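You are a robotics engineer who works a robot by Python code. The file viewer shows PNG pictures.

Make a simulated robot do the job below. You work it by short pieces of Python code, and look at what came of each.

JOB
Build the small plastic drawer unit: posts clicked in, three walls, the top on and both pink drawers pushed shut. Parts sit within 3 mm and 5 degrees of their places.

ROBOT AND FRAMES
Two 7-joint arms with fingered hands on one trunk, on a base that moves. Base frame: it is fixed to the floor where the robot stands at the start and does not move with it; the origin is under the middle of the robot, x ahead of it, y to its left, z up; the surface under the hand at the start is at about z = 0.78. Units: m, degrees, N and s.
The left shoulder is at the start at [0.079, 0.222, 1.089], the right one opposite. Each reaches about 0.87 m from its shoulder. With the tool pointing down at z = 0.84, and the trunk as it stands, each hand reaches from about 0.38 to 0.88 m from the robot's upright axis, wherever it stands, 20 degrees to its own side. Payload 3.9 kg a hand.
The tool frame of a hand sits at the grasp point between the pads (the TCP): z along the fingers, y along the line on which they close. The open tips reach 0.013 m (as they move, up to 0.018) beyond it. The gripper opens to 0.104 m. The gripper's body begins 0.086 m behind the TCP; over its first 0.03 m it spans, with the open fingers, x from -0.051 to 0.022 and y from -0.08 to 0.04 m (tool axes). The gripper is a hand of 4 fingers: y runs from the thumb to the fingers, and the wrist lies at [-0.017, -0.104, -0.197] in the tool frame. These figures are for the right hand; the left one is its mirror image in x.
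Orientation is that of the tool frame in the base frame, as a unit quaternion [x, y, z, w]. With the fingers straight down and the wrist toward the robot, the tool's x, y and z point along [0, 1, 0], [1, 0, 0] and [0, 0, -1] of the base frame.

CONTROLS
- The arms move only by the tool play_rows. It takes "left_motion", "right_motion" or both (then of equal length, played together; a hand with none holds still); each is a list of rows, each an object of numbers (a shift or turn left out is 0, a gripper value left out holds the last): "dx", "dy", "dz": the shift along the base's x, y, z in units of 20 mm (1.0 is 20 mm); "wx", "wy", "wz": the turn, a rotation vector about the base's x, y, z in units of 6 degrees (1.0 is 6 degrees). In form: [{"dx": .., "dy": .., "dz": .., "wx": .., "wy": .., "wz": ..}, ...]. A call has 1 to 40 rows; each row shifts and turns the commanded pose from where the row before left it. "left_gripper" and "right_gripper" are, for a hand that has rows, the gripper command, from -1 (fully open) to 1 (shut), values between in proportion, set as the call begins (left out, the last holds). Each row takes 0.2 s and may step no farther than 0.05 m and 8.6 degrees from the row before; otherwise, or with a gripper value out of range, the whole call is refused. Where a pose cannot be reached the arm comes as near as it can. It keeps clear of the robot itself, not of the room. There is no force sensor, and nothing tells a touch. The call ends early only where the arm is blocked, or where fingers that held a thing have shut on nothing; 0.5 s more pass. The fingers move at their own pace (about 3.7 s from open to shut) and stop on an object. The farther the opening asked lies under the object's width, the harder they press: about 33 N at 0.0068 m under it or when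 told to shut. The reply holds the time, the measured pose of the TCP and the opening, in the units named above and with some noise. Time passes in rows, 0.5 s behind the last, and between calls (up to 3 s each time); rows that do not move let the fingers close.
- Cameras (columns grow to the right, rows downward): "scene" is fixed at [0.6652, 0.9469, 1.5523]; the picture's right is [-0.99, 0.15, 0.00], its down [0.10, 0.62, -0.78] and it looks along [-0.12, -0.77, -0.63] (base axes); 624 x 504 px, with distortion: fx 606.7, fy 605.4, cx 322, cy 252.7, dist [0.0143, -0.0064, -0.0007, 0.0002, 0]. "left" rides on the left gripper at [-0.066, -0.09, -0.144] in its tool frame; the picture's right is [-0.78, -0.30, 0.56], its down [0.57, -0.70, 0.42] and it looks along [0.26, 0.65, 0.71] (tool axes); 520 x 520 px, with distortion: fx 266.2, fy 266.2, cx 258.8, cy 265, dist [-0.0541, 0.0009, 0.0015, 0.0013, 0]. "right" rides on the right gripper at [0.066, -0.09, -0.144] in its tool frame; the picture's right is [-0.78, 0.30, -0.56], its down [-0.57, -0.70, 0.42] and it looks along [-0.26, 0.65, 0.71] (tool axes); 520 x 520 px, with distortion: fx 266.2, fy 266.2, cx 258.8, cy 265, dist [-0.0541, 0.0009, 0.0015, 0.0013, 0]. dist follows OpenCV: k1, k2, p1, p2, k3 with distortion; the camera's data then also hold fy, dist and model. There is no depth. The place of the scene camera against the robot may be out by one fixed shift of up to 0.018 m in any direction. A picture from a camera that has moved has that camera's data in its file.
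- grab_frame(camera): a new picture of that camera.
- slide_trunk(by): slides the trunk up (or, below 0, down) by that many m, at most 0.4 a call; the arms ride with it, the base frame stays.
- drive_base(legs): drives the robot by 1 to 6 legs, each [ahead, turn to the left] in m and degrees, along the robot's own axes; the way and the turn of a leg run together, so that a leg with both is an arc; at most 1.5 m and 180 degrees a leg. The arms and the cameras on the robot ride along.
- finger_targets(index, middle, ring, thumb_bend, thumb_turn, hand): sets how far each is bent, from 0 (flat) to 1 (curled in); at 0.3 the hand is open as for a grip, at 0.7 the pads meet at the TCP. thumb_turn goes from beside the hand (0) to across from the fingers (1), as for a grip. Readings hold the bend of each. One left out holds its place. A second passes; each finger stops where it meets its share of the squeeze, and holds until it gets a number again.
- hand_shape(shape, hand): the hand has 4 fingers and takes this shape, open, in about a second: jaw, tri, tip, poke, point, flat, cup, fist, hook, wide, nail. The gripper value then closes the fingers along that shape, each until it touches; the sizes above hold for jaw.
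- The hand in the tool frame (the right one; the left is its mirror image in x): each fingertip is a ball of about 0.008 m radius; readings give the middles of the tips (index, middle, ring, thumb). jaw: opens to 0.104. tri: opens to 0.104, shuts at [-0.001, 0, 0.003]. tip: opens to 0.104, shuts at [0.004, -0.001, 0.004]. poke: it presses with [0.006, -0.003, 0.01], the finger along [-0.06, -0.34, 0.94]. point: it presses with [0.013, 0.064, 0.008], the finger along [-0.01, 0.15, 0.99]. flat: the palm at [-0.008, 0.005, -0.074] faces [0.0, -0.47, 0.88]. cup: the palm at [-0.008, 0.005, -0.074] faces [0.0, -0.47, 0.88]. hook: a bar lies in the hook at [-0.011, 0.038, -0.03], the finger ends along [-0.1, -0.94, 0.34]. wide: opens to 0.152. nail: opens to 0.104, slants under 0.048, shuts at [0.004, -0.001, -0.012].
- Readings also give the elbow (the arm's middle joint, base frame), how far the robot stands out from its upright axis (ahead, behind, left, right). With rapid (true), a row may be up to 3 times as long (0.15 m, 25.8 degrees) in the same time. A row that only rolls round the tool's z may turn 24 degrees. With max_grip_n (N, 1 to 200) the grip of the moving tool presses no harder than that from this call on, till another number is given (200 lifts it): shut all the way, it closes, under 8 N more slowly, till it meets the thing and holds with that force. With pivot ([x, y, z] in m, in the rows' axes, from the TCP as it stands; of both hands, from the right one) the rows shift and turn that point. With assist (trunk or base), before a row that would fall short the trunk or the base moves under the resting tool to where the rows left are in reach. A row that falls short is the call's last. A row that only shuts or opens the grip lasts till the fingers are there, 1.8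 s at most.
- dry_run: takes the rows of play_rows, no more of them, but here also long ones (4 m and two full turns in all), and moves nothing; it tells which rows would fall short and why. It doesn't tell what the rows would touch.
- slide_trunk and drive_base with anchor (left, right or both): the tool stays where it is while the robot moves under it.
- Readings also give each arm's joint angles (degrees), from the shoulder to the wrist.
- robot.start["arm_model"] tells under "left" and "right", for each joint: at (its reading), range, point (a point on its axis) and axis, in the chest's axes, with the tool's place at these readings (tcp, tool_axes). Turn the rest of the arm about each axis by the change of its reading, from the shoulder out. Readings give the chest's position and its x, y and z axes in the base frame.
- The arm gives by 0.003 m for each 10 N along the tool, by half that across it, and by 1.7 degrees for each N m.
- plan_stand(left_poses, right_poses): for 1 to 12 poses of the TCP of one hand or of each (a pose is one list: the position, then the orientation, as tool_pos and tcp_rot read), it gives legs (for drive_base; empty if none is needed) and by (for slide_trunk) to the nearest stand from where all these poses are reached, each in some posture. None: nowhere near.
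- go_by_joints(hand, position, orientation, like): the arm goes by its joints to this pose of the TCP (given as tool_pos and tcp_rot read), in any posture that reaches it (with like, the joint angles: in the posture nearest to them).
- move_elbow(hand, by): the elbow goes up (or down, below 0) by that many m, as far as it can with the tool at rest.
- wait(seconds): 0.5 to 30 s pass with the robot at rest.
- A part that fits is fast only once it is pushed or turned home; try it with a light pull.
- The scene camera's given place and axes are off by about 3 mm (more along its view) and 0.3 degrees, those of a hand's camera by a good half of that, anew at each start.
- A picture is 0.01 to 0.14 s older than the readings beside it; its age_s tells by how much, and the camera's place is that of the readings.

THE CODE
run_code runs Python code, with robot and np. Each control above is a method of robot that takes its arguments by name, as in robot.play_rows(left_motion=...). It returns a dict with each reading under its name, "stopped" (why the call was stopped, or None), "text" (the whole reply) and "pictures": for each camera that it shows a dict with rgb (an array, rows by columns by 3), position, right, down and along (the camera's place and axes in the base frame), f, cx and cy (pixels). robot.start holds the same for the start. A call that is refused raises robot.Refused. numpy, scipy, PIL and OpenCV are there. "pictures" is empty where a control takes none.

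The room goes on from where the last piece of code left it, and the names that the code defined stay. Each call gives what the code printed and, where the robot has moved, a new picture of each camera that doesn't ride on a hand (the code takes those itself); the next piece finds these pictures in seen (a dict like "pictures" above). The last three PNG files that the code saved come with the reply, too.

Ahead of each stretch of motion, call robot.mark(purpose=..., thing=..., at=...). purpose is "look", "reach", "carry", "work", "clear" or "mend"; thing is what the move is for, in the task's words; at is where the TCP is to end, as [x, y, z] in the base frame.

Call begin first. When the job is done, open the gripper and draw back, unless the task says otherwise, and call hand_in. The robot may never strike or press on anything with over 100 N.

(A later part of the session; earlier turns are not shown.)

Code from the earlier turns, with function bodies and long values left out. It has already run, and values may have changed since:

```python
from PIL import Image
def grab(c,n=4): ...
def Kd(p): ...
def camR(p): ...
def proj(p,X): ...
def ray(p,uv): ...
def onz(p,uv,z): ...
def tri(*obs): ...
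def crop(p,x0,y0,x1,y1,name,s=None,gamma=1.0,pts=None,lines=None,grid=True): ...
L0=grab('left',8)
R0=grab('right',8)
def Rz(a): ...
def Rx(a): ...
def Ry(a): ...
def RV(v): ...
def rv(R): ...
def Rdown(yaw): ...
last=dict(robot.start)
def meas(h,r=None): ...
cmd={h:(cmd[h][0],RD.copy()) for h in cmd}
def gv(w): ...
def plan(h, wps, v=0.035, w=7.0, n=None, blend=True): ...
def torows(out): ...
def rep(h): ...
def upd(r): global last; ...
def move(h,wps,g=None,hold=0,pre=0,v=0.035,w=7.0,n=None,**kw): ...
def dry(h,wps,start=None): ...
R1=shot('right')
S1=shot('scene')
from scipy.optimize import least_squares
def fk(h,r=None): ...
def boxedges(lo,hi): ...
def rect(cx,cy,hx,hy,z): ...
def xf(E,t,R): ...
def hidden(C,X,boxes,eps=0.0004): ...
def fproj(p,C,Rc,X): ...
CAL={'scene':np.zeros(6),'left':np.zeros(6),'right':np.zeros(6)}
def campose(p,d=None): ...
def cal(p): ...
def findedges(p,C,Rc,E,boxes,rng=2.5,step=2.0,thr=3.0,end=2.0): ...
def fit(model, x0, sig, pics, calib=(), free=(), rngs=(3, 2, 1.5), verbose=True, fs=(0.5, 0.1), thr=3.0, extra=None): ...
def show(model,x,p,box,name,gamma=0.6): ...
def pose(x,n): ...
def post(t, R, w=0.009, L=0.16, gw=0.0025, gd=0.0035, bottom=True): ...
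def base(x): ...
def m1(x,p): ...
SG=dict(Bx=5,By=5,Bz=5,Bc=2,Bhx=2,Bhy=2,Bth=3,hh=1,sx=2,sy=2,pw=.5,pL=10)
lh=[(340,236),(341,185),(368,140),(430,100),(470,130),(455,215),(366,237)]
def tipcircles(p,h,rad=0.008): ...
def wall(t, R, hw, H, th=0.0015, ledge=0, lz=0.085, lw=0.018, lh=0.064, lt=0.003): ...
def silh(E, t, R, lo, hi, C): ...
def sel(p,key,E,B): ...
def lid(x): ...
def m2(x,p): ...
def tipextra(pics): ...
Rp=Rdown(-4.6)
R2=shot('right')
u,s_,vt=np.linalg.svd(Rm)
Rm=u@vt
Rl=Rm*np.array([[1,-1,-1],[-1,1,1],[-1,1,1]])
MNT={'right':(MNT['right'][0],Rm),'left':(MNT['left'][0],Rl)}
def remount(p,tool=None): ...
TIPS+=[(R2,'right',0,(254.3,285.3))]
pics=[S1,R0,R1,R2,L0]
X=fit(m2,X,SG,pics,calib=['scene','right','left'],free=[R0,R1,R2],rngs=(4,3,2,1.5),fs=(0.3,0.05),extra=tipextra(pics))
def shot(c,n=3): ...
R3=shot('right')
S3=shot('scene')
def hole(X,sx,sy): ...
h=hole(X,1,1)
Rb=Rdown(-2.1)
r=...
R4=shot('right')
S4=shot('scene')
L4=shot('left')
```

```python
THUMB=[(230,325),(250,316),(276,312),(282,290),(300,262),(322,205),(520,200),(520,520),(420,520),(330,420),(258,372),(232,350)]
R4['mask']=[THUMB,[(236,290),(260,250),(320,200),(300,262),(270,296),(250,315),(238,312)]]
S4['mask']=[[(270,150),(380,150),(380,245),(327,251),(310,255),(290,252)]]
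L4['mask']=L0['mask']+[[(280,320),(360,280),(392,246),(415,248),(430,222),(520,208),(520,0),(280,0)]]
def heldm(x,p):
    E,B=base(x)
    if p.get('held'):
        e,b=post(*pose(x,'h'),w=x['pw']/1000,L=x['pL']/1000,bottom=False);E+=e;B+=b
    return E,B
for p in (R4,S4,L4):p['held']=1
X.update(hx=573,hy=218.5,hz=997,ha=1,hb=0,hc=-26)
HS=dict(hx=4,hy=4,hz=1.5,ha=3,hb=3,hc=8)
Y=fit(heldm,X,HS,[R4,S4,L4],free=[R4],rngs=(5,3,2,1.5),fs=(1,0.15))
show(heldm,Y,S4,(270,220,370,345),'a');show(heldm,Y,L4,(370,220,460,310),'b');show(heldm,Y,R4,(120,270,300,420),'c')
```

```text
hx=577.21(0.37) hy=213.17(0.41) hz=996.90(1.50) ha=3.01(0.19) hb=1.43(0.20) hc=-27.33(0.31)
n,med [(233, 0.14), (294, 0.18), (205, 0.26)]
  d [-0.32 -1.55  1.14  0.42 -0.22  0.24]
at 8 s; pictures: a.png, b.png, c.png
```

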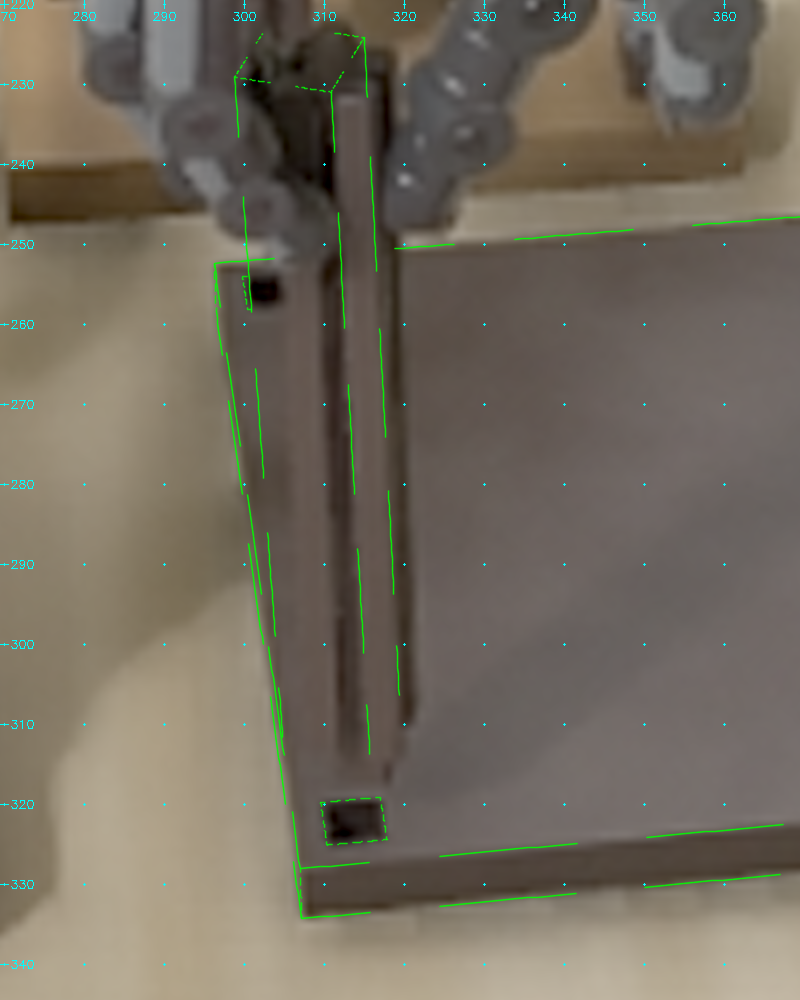

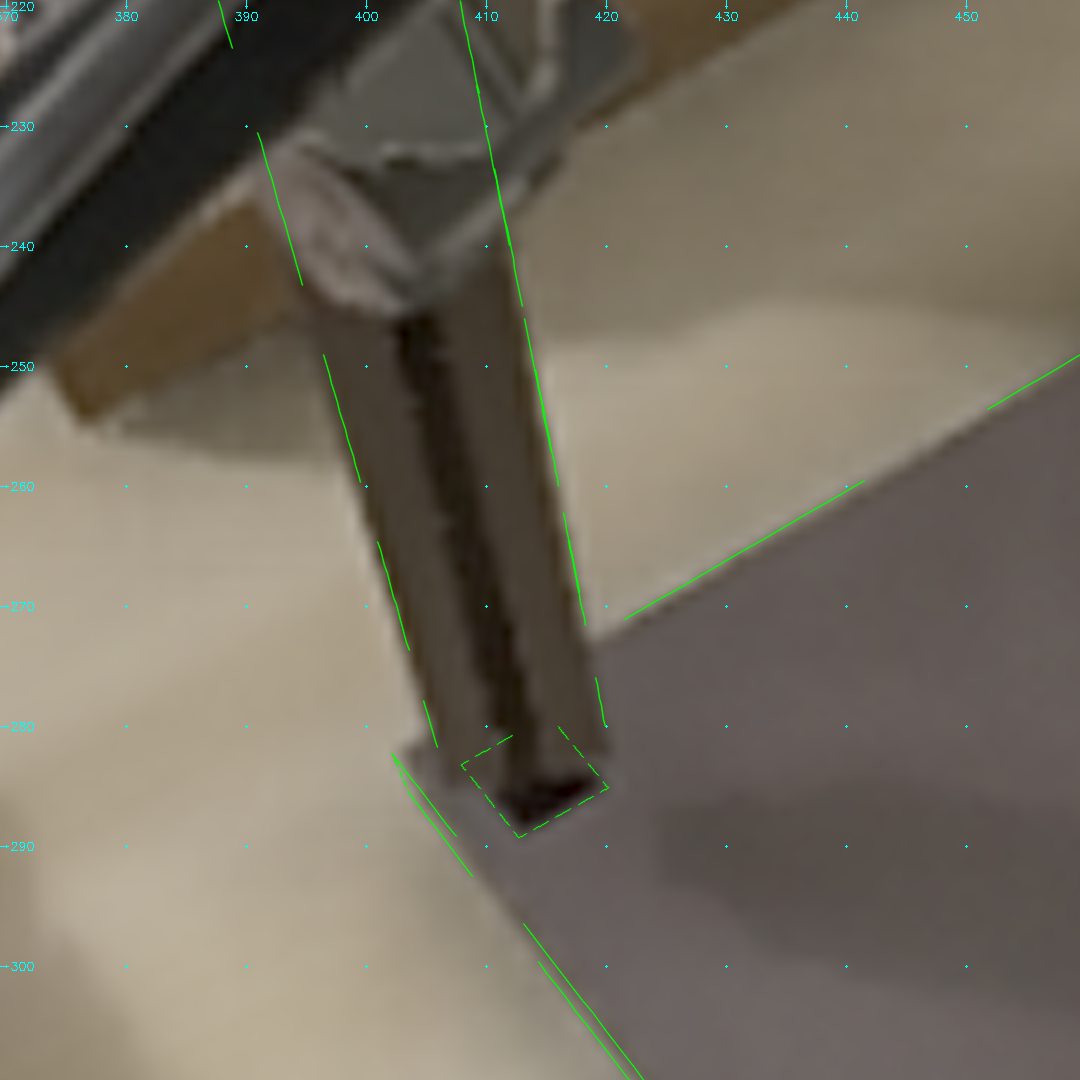

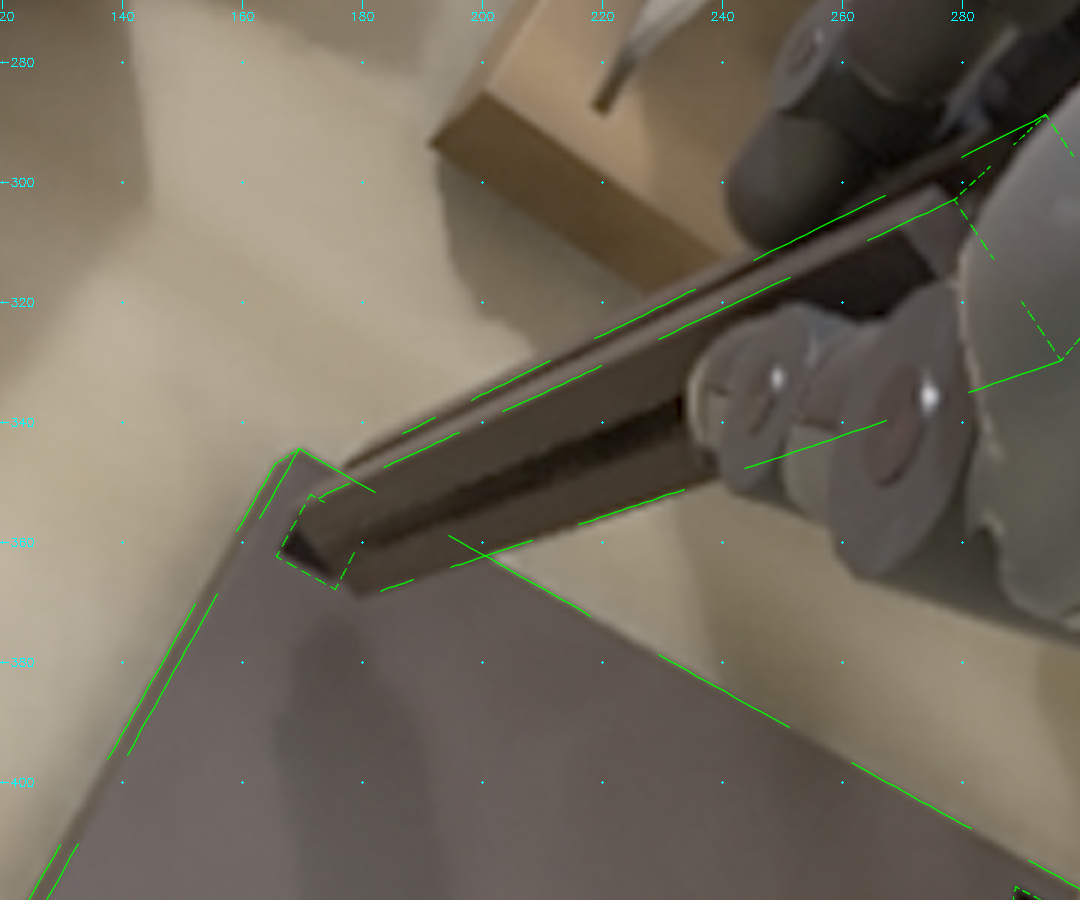

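```python
def fused(p):
    h=p['cam'];t,R=fk(h,p['last']);tm,Rm_=meas(h,p['last'])
    Rg=p['given'][1].T@MNT[h][1];tg=p['given'][0]-Rg@GOFF[h]
    return t,tm,tg,rv(Rm_@R.T),rv(Rg@R.T)
GOFF={'right':np.array([0.0682,-0.0911,-0.1434]),'left':np.array([-0.0651,-0.0893,-0.1455])}
for p in (R1,R2,R3,R4):print(*fused(p))
print(fused(L4))
R4['rack']='234';R4m=dict(R4);R4m['mask']=R4['mask']+[[(160,350),(180,343),(280,288),(280,350),(178,374),(160,365)]];R4m.pop('d')
pics=[S1,R0,R1,R2,L0,R4m]
X=fit(m2,X,SG,pics,calib=['scene','right','left'],free=[R0,R1,R2,R4m],rngs=(3,2,1.5),fs=(0.4,0.07),extra=tipextra(pics))
print(tipextra(pics)(X,[campose(p) for p in pics])*0.5)
show(m2,X,R4m,(0,0,520,520),'c')
```

```text
[ 0.5951 -0.09    1.0026] [ 0.5949 -0.0895  1.0027] [ 0.5946 -0.0901  1.0025] [-0.0907  0.0738 -0.0014] [-0.0182 -0.0238  0.0041]
[ 0.5978 -0.094   0.9454] [ 0.5974 -0.0933  0.9459] [ 0.5973 -0.0944  0.9459] [-0.0133  0.1201 -0.0164] [-0.0361  0.0227 -0.0055]
[ 0.5997 -0.0955  0.945 ] [ 0.5996 -0.0953  0.9446] [ 0.5999 -0.0944  0.9443] [-0.0268  0.0891  0.0091] [-0.0023  0.0645  0.0005]
[0.5708 0.2244 0.9719] [0.5725 0.2262 0.9725] [0.5725 0.2236 0.9734] [ 0.0076 -0.0293 -0.0694] [ 0.0202 -0.1506  0.0853]
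(array([0.4805, 0.355 , 1.117 ]), array([0.4806, 0.3553, 1.1172]), array([0.4805, 0.3549, 1.117 ]), array([ 0.0459,  0.0816, -0.1209]), array([-0.0848, -0.0046,  0.0168]))
Bx=490.95(0.33) By=135.91(0.43) Bz=799.10(0.58) Bc=-2.21(0.07) Bhx=89.63(0.15) Bhy=104.35(0.14) Bth=15.59(0.28) hh=6.48(0.05) sx=76.70(0.15) sy=91.65(0.14) pw=9.77(0.02) pL=168.70(0.55) p1x=598.92(0.40) p1y=-96.44(0.33) p1z=969.59(0.56) p1a=0.23(0.09) p1b=-0.16(0.08) p1c=-4.80(0.22) p2x=553.03(0.34) p2y=-34.08(0.31) p2z=968.29(0.56) p2a=0.06(0.07) p2b=-0.05(0.07) p2c=-5.27(0.21) p3x=499.28(0.36) p3y=-90.61(0.38) p3z=969.97(0.57) p3a=0.41(0.10) p3b=-0.18(0.05) p3c=-3.28(0.15) p4x=454.53(0.38) p4y=-26.77(0.40) p4z=978.80(1.10) p4a=-0.19(0.07) p4b=-0.08(0.08) p4c=-0.63(0.30) w1x=762.25(0.50) w1y=211.21(0.36) w1z=953.15(0.47) w1a=-0.53(0.08) w1c=-3.16(0.08) w2x=758.23(0.47) w2y=144.16(0.32) w2z=953.30(0.46) w2a=0.26(0.07) w2c=-3.30(0.08) w3x=754.84(0.44) w3y=77.74(0.28) w3z=954.48(0.45) w3a=0.70(0.07) w3c=-3.33(0.08) ws=69.83(0.14) wb=84.67(0.18) wH=137.38(0.29) wt=2.02(0.06) Tx=410.10(0.49) Ty=419.19(0.71) Tz=795.68(0.60) Tc=-3.37(0.08) Thx=89.61(0.15) Thy=104.45(0.16) Tth=15.66(0.30)
n,med [(1125, 0.17), (766, 0.17), (765, 0.15), (751, 0.13), (605, 0.13), (359, 0.14)]
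scene [-3.89 10.98 -7.8  -0.04 -0.08 -0.43] [1.05 0.91 1.52 0.05 0.06 0.05]
right [-0.59  0.42 -0.76 -0.17  0.12  0.11] [0.33 0.35 0.56 0.06 0.06 0.07]
left [ 1.91  2.89  1.5  -0.1   0.21  0.18] [0.84 0.71 0.53 0.08 0.09 0.06]
  d [ 0.15  0.29  0.11 -0.08  0.01 -0.08]
  d [-0.33 -0.2  -0.23 -0.03  0.02  0.05]
  d [-0.25 -0.38  0.22  0.05  0.03 -0.01]
  d [ 0.4   0.3  -0.13  0.04 -0.05  0.05]
[-0.5747 -0.4904 -0.1083  0.0573 -0.0422 -0.5415  0.3441  0.1032 -0.4294  0.0323  0.3583 -0.6972  0.1684  1.1909 -0.8658  0.3338  0.0535 -0.6142]
at 8 s; pictures: c.png
```

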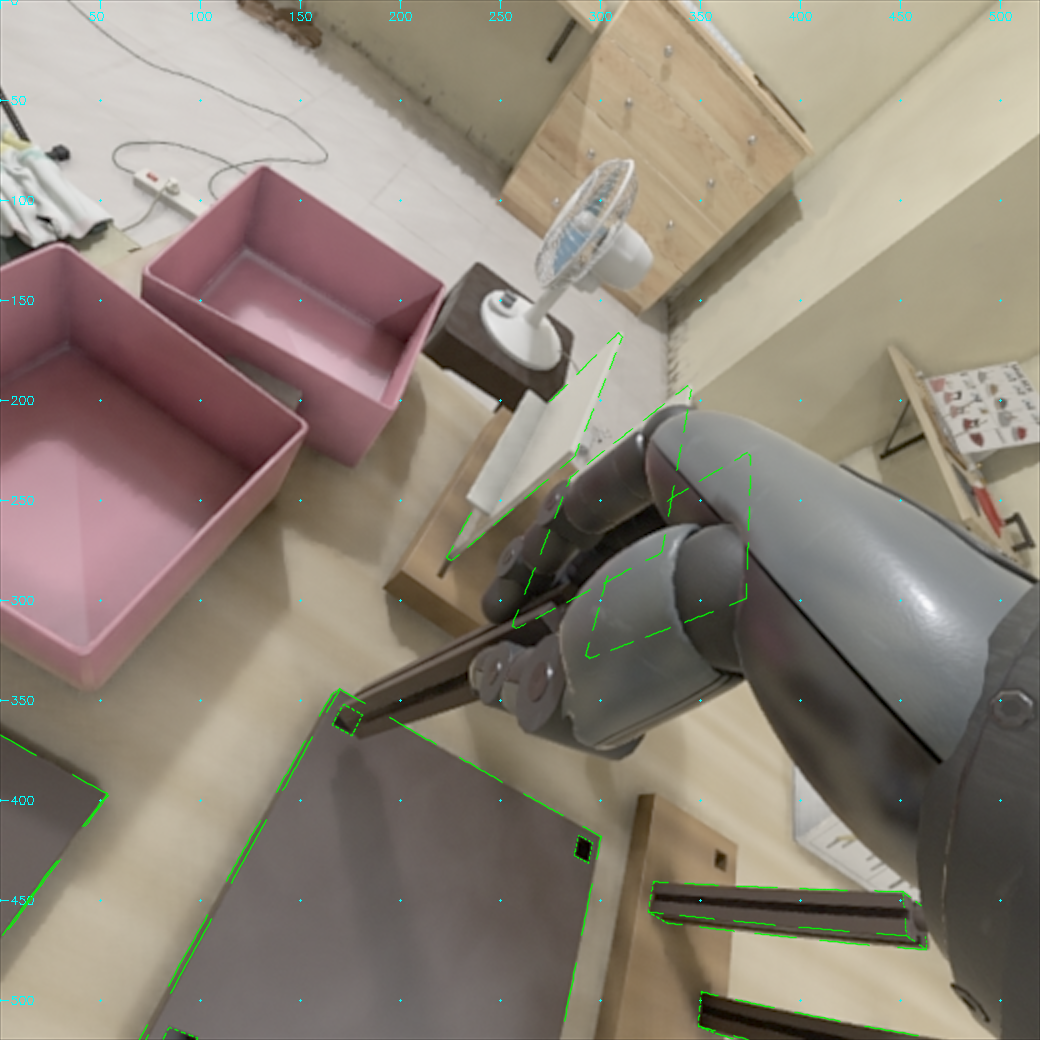

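```python
def ptfit(x0,sig,pts,name='h'):
    keys=list(sig)
    def res(v):
        x=dict(x0);x.update(zip(keys,v));t,R=pose(x,name)
        return np.r_[np.concatenate([(fproj(p,*campose(p),(t+R@np.array(l))[None])[0]-uv)/0.6 for p,l,uv in pts]),[(a-x0[k])/sig[k] for a,k in zip(v,keys)]]
    s=least_squares(res,[x0[k] for k in keys],loss='soft_l1');x=dict(x0);x.update(zip(keys,s.x));print({k:round(x[k],2) for k in keys},np.round(s.fun[:-len(keys)]*0.6,1));return x
R4['d']=R4m['d'].copy()
w=0.0098;L=0.169
Y=ptfit(X,HS,[(R4,(-w,w,0),(269.3,307.5)),(R4,(-w,-w,-L),(179.3,369.3)),(R4,(-w,w,-L),(168.3,356)),(S4,(-w,w,0),(315.3,231.3)),(S4,(-w,-w,0),(318.2,225)),(S4,(-w,-w,-L),(321.7,309)),(S4,(-w,w,-L),(318.5,316)),(L4,(-w,-w,-L),(420.3,282.5)),(L4,(-w,w,-L),(406.8,285.3))])
def post2(t,R,w=0.0098,L=0.169,gw=0.0027,gb=0.0022,bottom=True):
    E,B=post(t,R,w,L,gw,bottom=bottom);G=[]
    for k in range(4):
        for s in (1,-1): G.append((Rz(90*k)@np.array([w,s*gw,0]),Rz(90*k)@np.array([w,s*gb,-L])))
    return E+list(xf(G,t,R)),B
def heldm(x,p):
    E,B=base(x)
    if p.get('held'):
        e,b=post2(*pose(x,'h'),w=x['pw']/1000,L=x['pL']/1000,gw=x['gw']/1000,gb=x['gb']/1000);E+=e;B+=b
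    return E,B
Y.update(gw=2.7,gb=2.5);X.update(gw=2.7,gb=2.5)
Y=fit(heldm,Y,dict(HS,gw=.5,gb=.5,pL=2),[R4,S4,L4],free=[R4,L4],rngs=(1.5,1.2,1),fs=(0.5,0.1))
def foot(Y):
    t,R=pose(Y,'h');return t+R@np.array([0,0,-Y['pL']/1000])
print(foot(Y),hole(Y,1,1))
show(heldm,Y,S4,(270,220,370,345),'a');show(heldm,Y,L4,(370,220,460,310),'b');show(heldm,Y,R4,(120,270,300,420),'c')
```

```text
{'hx': np.float64(572.08), 'hy': np.float64(216.94), 'hz': np.float64(995.6), 'ha': np.float64(2.84), 'hb': np.float64(0.78), 'hc': np.float64(-22.01)} [ 0.2 -0.   0.2  0.3 -0.5 -0.9  0.1  1.1  0.2  0.4 -0.4 -1.2  0.2 -0.6  0.2  0.1 -0.2  0.1]
pL=169.01(0.89) hx=571.36(0.23) hy=218.14(0.24) hz=996.88(0.51) ha=2.72(0.11) hb=0.74(0.12) hc=-21.72(0.30) gw=2.50(0.16) gb=2.38(0.12)
n,med [(359, 0.11), (395, 0.19), (274, 0.09)]
  d [ 0.12  0.16 -0.04  0.04 -0.05  0.12]
  d [ 0.1  -0.1  -0.02  0.    0.05  0.01]
[0.5692 0.2262 0.8281] [0.5711 0.2245 0.7991]
at 8 s; pictures: a.png, b.png, c.png
```

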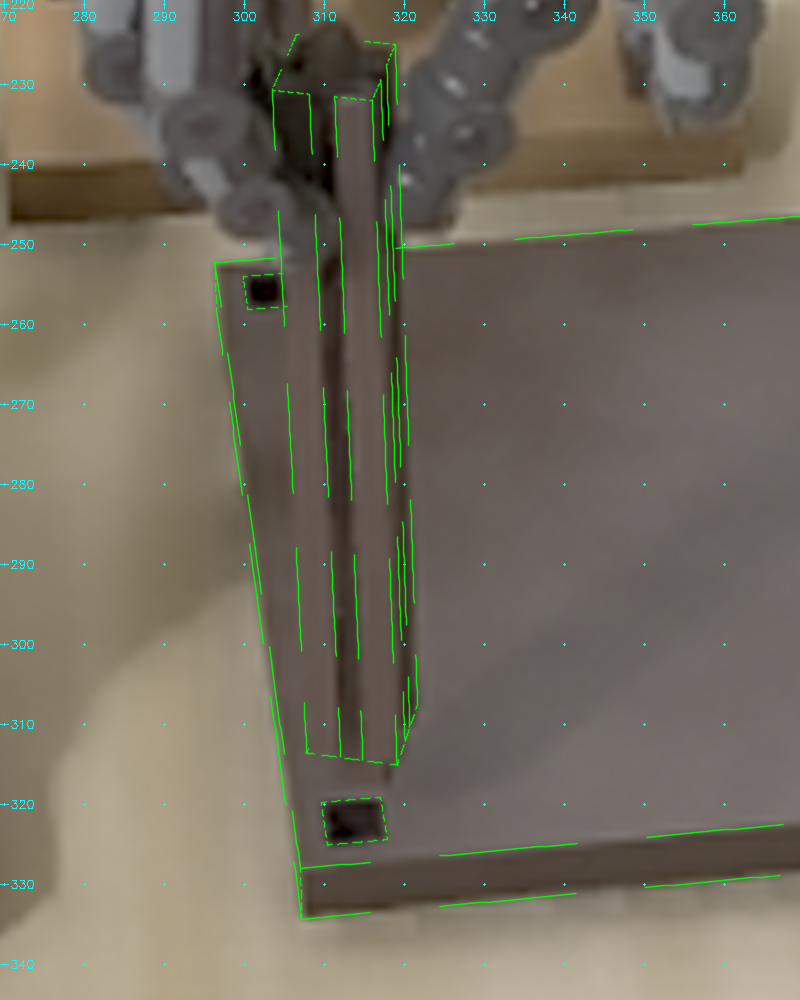

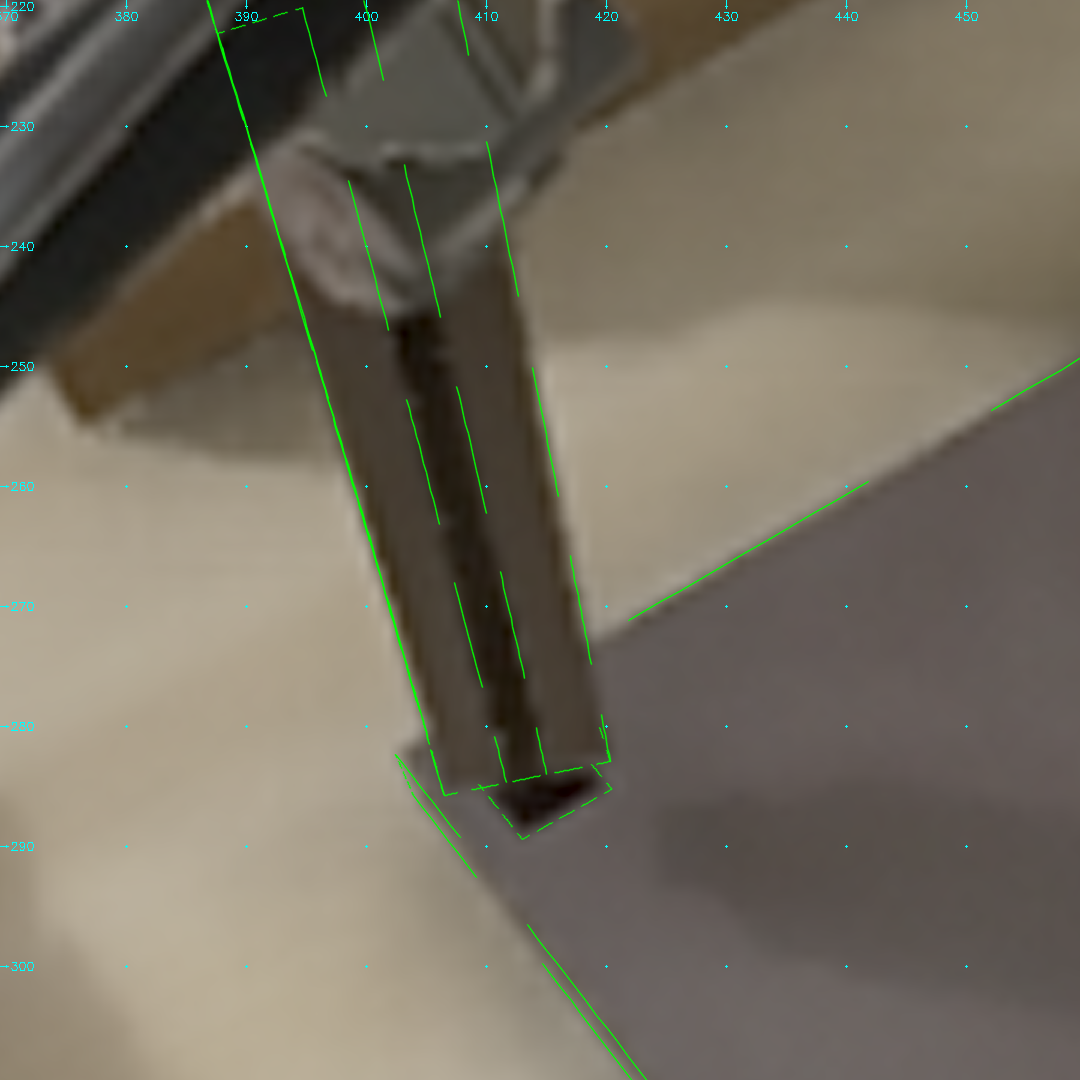

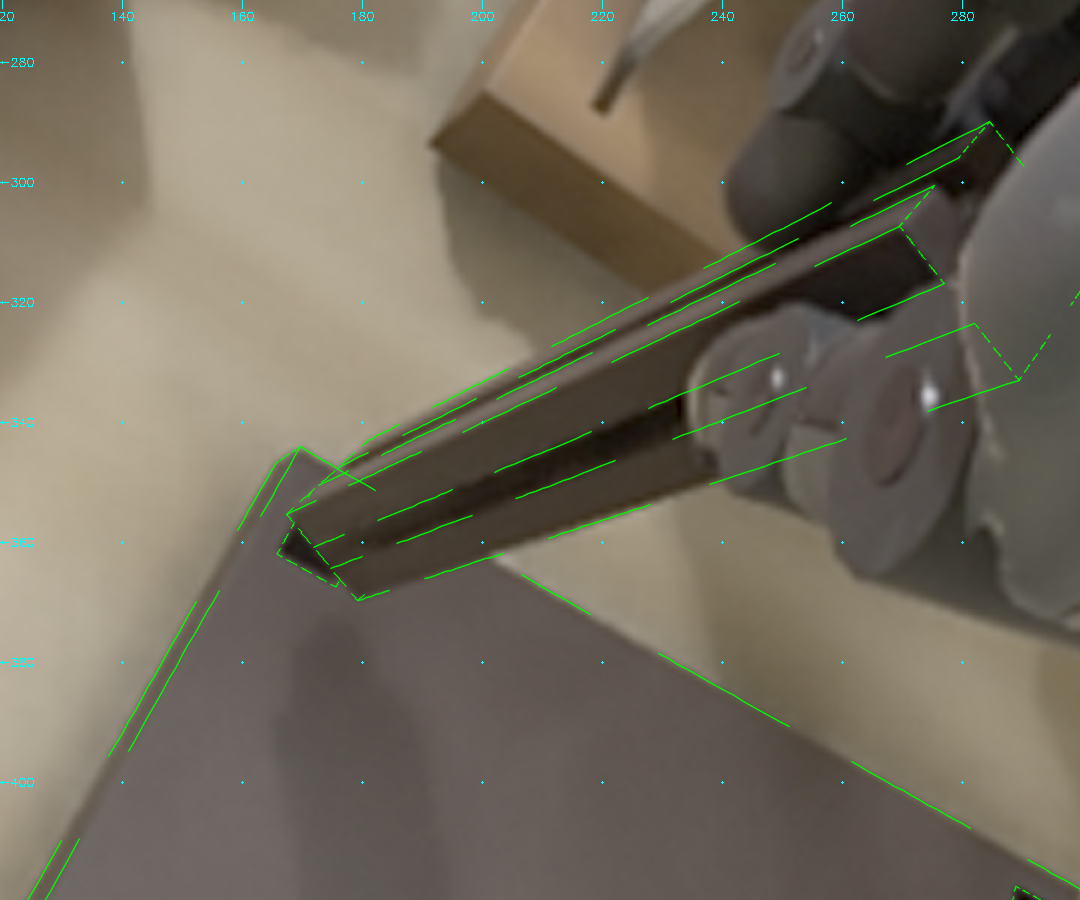

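```python
def retarget(h,cur,des):
    Q=des[1]@cur[1].T
    return des[0]+Q@(cmd[h][0]-cur[0]),Q@cmd[h][1]
def setpose(x,n,t,R):
    z=R[:,2];ax=np.cross([0,0,1],z);a=np.degrees(np.arcsin(np.linalg.norm(ax)))*ax/max(np.linalg.norm(ax),1e-12)
    c=rv(RV(a).T@R)[2];x.update({n+'x':t[0]*1000,n+'y':t[1]*1000,n+'z':t[2]*1000,n+'a':a[0],n+'b':a[1],n+'c':c})
des=(hole(Y,1,1)+[0,0,0.169+0.019],Rz(Y['Bc']))
tg=retarget('right',pose(Y,'h'),des);print(tg)
r=move('right',[tg],w=5)
print(r['right_fingertips'])
setpose(Y,'h',*des)
R5=shot('right');S5=shot('scene');L5=shot('left')
R5['mask']=R4['mask'];S5['mask']=S4['mask'];L5['mask']=L4['mask']
for p in (R5,S5,L5):p['held']=1
Y=fit(heldm,Y,HS,[R5,S5,L5],free=[R5,L5],rngs=(2,1.5,1),fs=(0.8,0.15))
print(foot(Y),hole(Y,1,1))
show(heldm,Y,S5,(270,220,370,345),'a');show(heldm,Y,L5,(340,190,460,310),'b');show(heldm,Y,R5,(120,270,300,420),'c')
```

```text
(array([0.5692, 0.23  , 0.9619]), array([[-0.2984,  0.954 ,  0.028 ],
       [ 0.9533,  0.2994, -0.0404],
       [-0.0469,  0.0146, -0.9988]]))
right t 10.1 pos [0.569  0.2309 0.963 ] err mm [-0.2  0.9  1.1] rot err [-0.05 -0.07  0.  ] open 0.0106 bend [0.69, 0.64, 0.7, 0.66, 1.0] stopped None
[[0.0079, 0.011, 0.003], [-0.0113, 0.0148, 0.0051], [-0.0304, 0.0079, 0.0013], [0.0, -0.0116, 0.0022]]
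hx=570.52(0.24) hy=224.34(0.26) hz=987.89(0.61) ha=0.30(0.09) hb=0.21(0.11) hc=-2.27(0.34)
n,med [(363, 0.14), (422, 0.22), (156, 0.11)]
  d [ 0.11 -0.26 -0.33 -0.03 -0.04  0.02]
  d [0.1  0.07 0.06 0.06 0.02 0.02]
[0.5699 0.2252 0.8189] [0.5711 0.2245 0.7991]
at 10 s; pictures: scene, a.png, b.png, c.png
```

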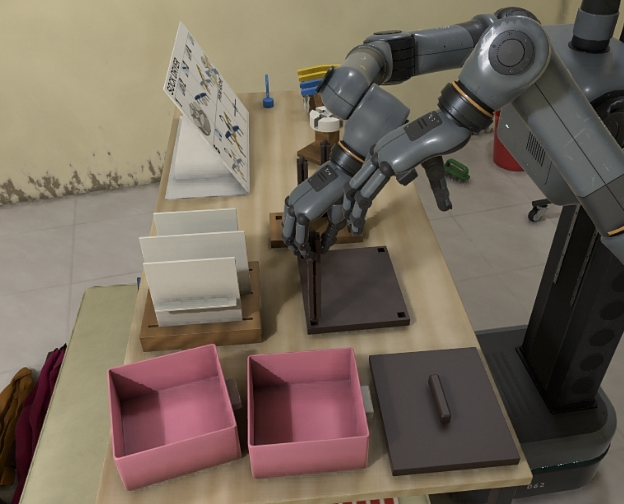

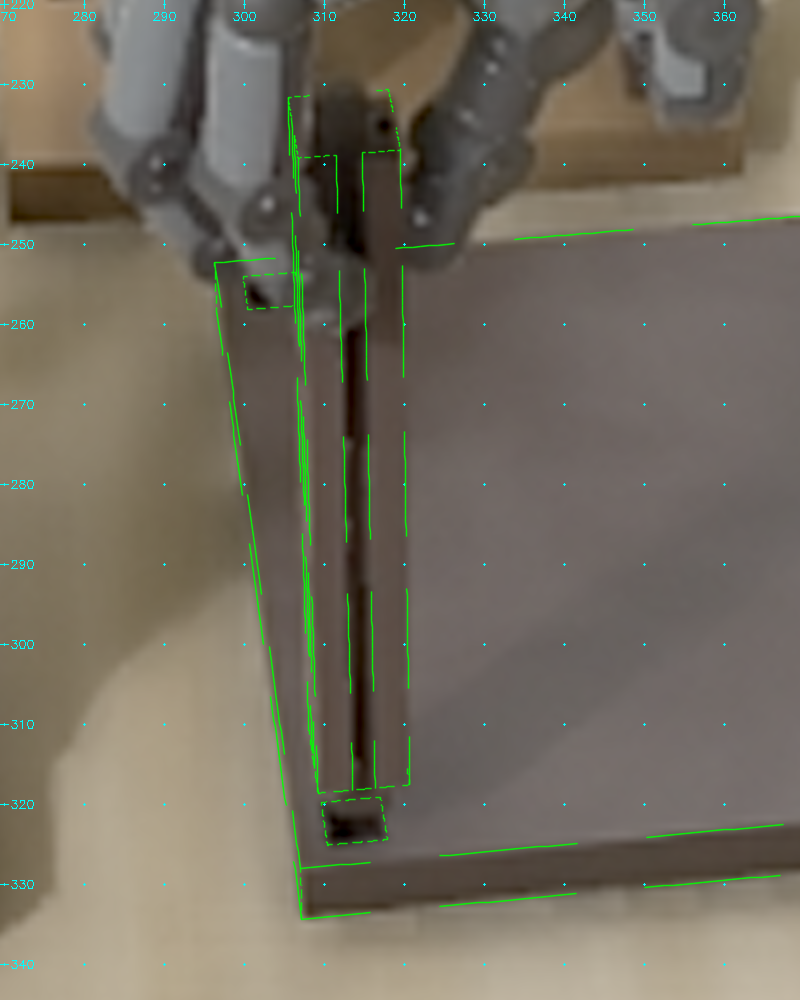

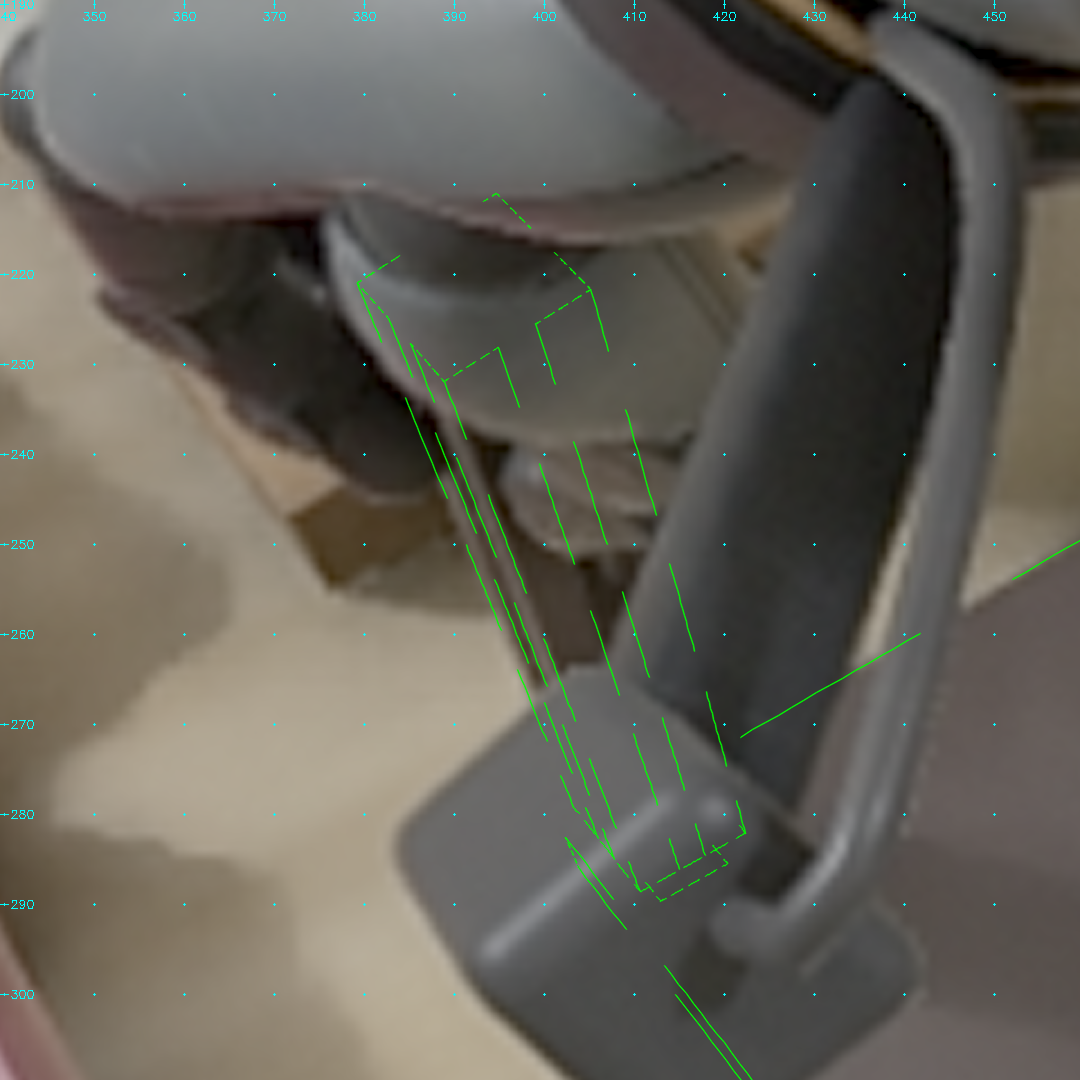

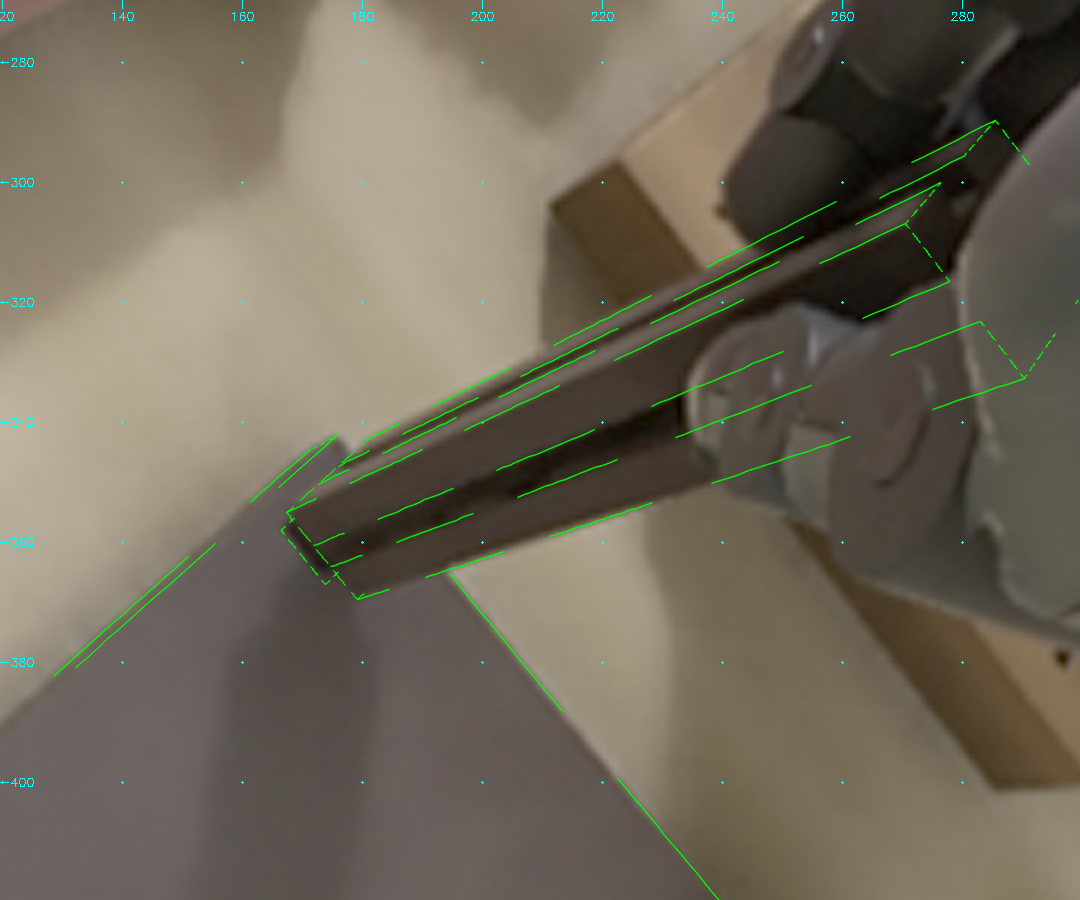

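```python
Y=fit(heldm,Y,HS,[R5,S5],free=[R5],rngs=(1.5,1),fs=(0.8,0.15))
e=hole(Y,1,1)-foot(Y);print(e)
p0=cmd['right'][0]+np.r_[np.clip(e[:2]*0.6,-.001,.001),0]
c0=cmd['right'][0].copy()
r=move('right',[(p0-[0,0,0.003],None),(p0-[0,0,0.015],None)],v=0.004)
print(r['right_fingertips'],fk('right')[0])
def shiftY(Y,d,n='h'):
    for k,a in zip('xyz',d):Y[n+k]+=a*1000
shiftY(Y,cmd['right'][0]-c0)
def lookpost(Y,sx,sy,smask=None,sbox=None,useL=False,sig=HS,rngs=(2,1.5,1)):
    global Rn,Sn,Ln
    Rn=shot('right');Sn=shot('scene');Rn['mask']=R4['mask'];Sn['mask']=smask or [lh];pics=[Rn,Sn]
    if useL: Ln=shot('left');Ln['mask']=L0['mask'];pics.append(Ln)
    for p in pics:p['held']=1
    Y0=dict(Y)
    Y=fit(heldm,Y,sig,pics,free=[Rn],rngs=rngs,fs=(0.8,0.15))
    print('foot-hole',np.round((foot(Y)-hole(Y,sx,sy))*1000,1),'expected',np.round((foot(Y0)-hole(Y0,sx,sy))*1000,1))
    u,v=proj(cal(Sn),hole(Y,sx,sy))[0].astype(int)
    show(heldm,Y,Sn,(u-45,v-105,u+45,v+20),'a');show(heldm,Y,Rn,(120,270,300,420),'c')
    crop(Sn,u-25,v-30,u+25,v+20,'b',gamma=0.6)
    return Y
Y=lookpost(Y,1,1,S4['mask'])
```

```text
hx=570.34(0.25) hy=224.37(0.33) hz=988.18(0.62) ha=0.28(0.10) hb=0.17(0.12) hc=-2.46(0.36)
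n,med [(363, 0.15), (418, 0.22)]
  d [ 0.11 -0.24 -0.35 -0.03 -0.04  0.01]
[ 0.0013 -0.0007 -0.0201]
right t 11.7 pos [0.5697 0.2301 0.9478] err mm [-0.3  0.5  0.9] rot err [-0.05 -0.07  0.  ] open 0.0109 bend [0.69, 0.64, 0.7, 0.66, 1.0] stopped None
[[0.0079, 0.011, 0.003], [-0.0114, 0.0147, 0.0042], [-0.0304, 0.0079, 0.0013], [-0.0005, -0.0123, 0.0018]] [0.5689 0.23   0.9473]
hx=569.32(0.17) hy=224.20(0.32) hz=973.76(1.06) ha=0.04(0.11) hb=-0.27(0.09) hc=-8.70(0.31)
n,med [(334, 0.19), (492, 0.14)]
  d [-0.03  0.4  -0.01  0.05 -0.1   0.05]
foot-hole [-1.  -0.2  5.7] expected [-0.5  0.3  5.1]
at 12 s; pictures: scene, a.png, c.png, b.png
```

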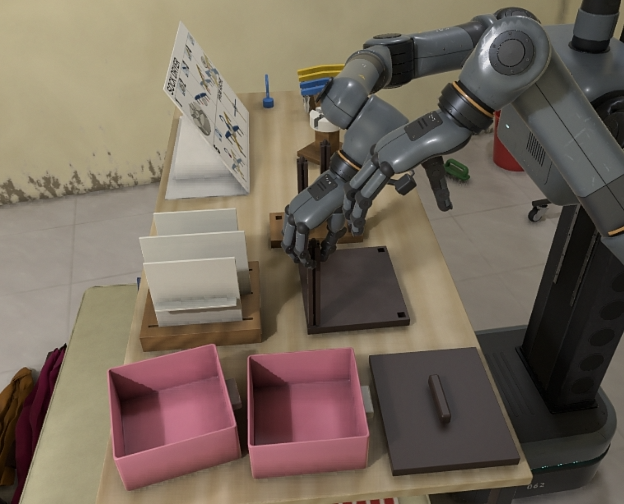

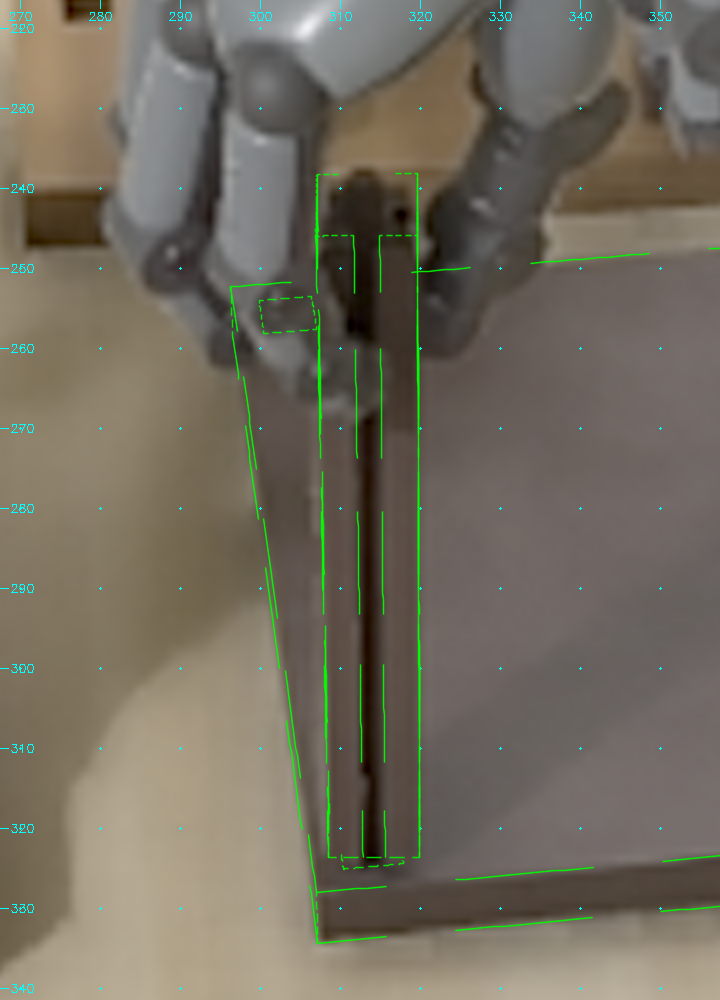

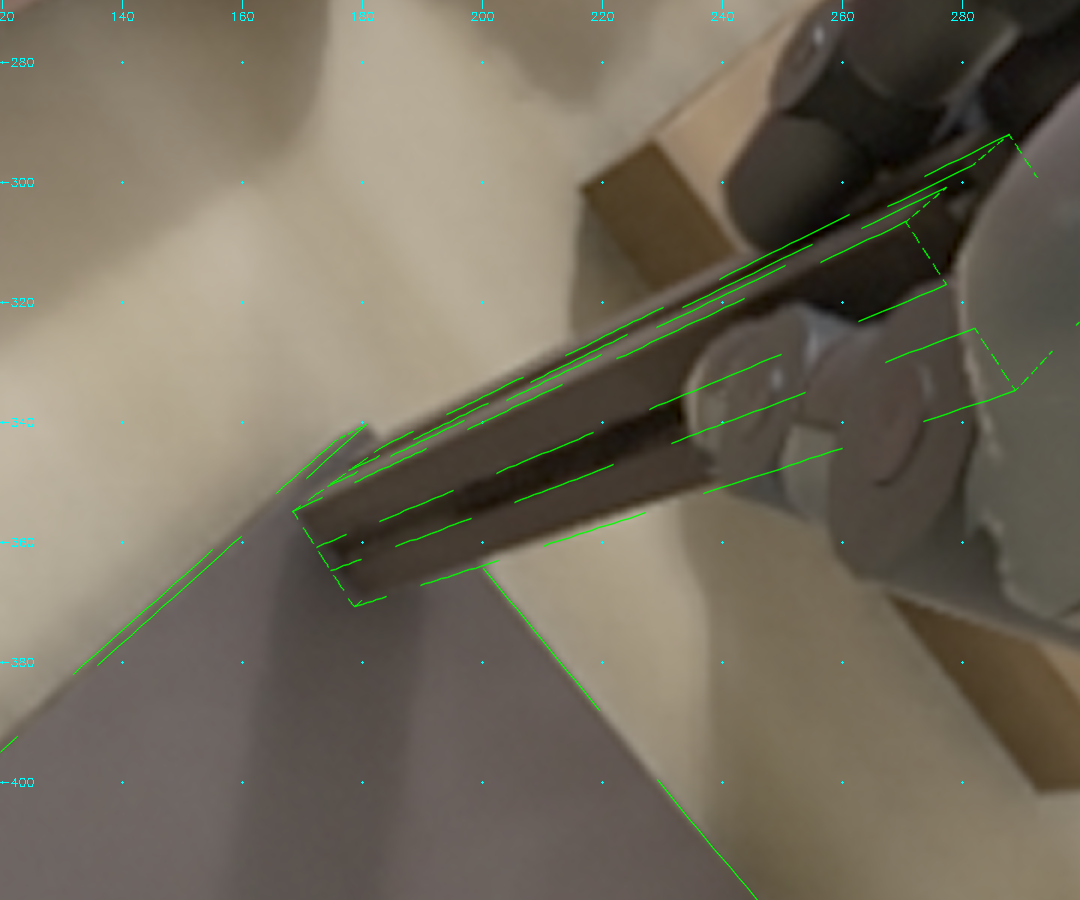

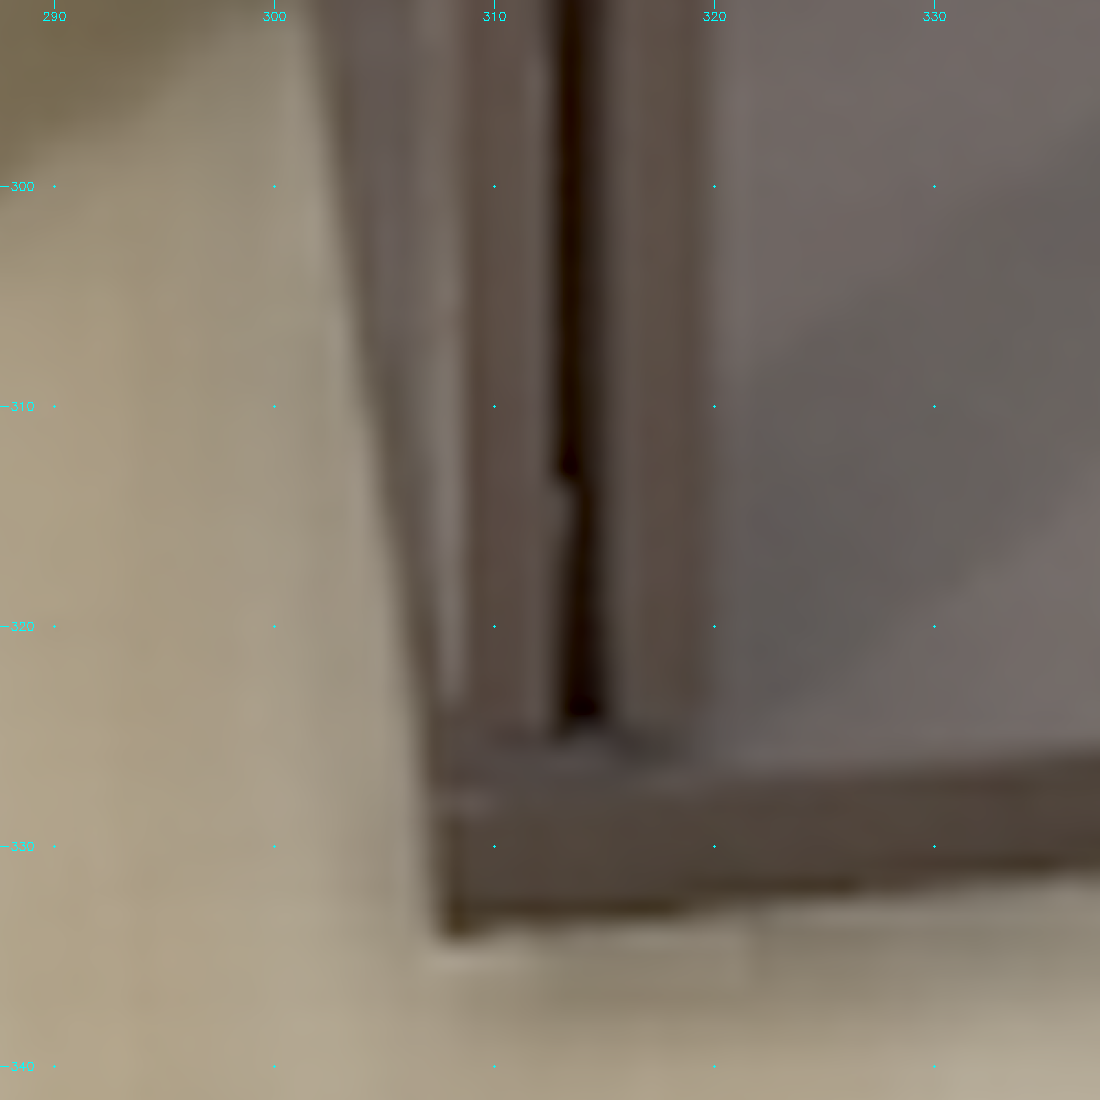

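```python
def side(ps,box,name,gamma=0.55,s=6):
    ims=[]
    for p in ps:
        crop(p,*box,'_t',s=s,gamma=gamma);ims.append(np.array(Image.open('_t.png')))
    import os;os.remove('_t.png')
    Image.fromarray(np.concatenate(ims,0 if ims[0].shape[1]>ims[0].shape[0] else 1)).save(name+'.png')
R6,S6=Rn,Sn
side([R5,R6],(150,280,300,380),'a',s=7)
side([S5,S6],(295,225,335,340),'b',s=10)
```

```text
at 12 s; pictures: a.png, b.png
```

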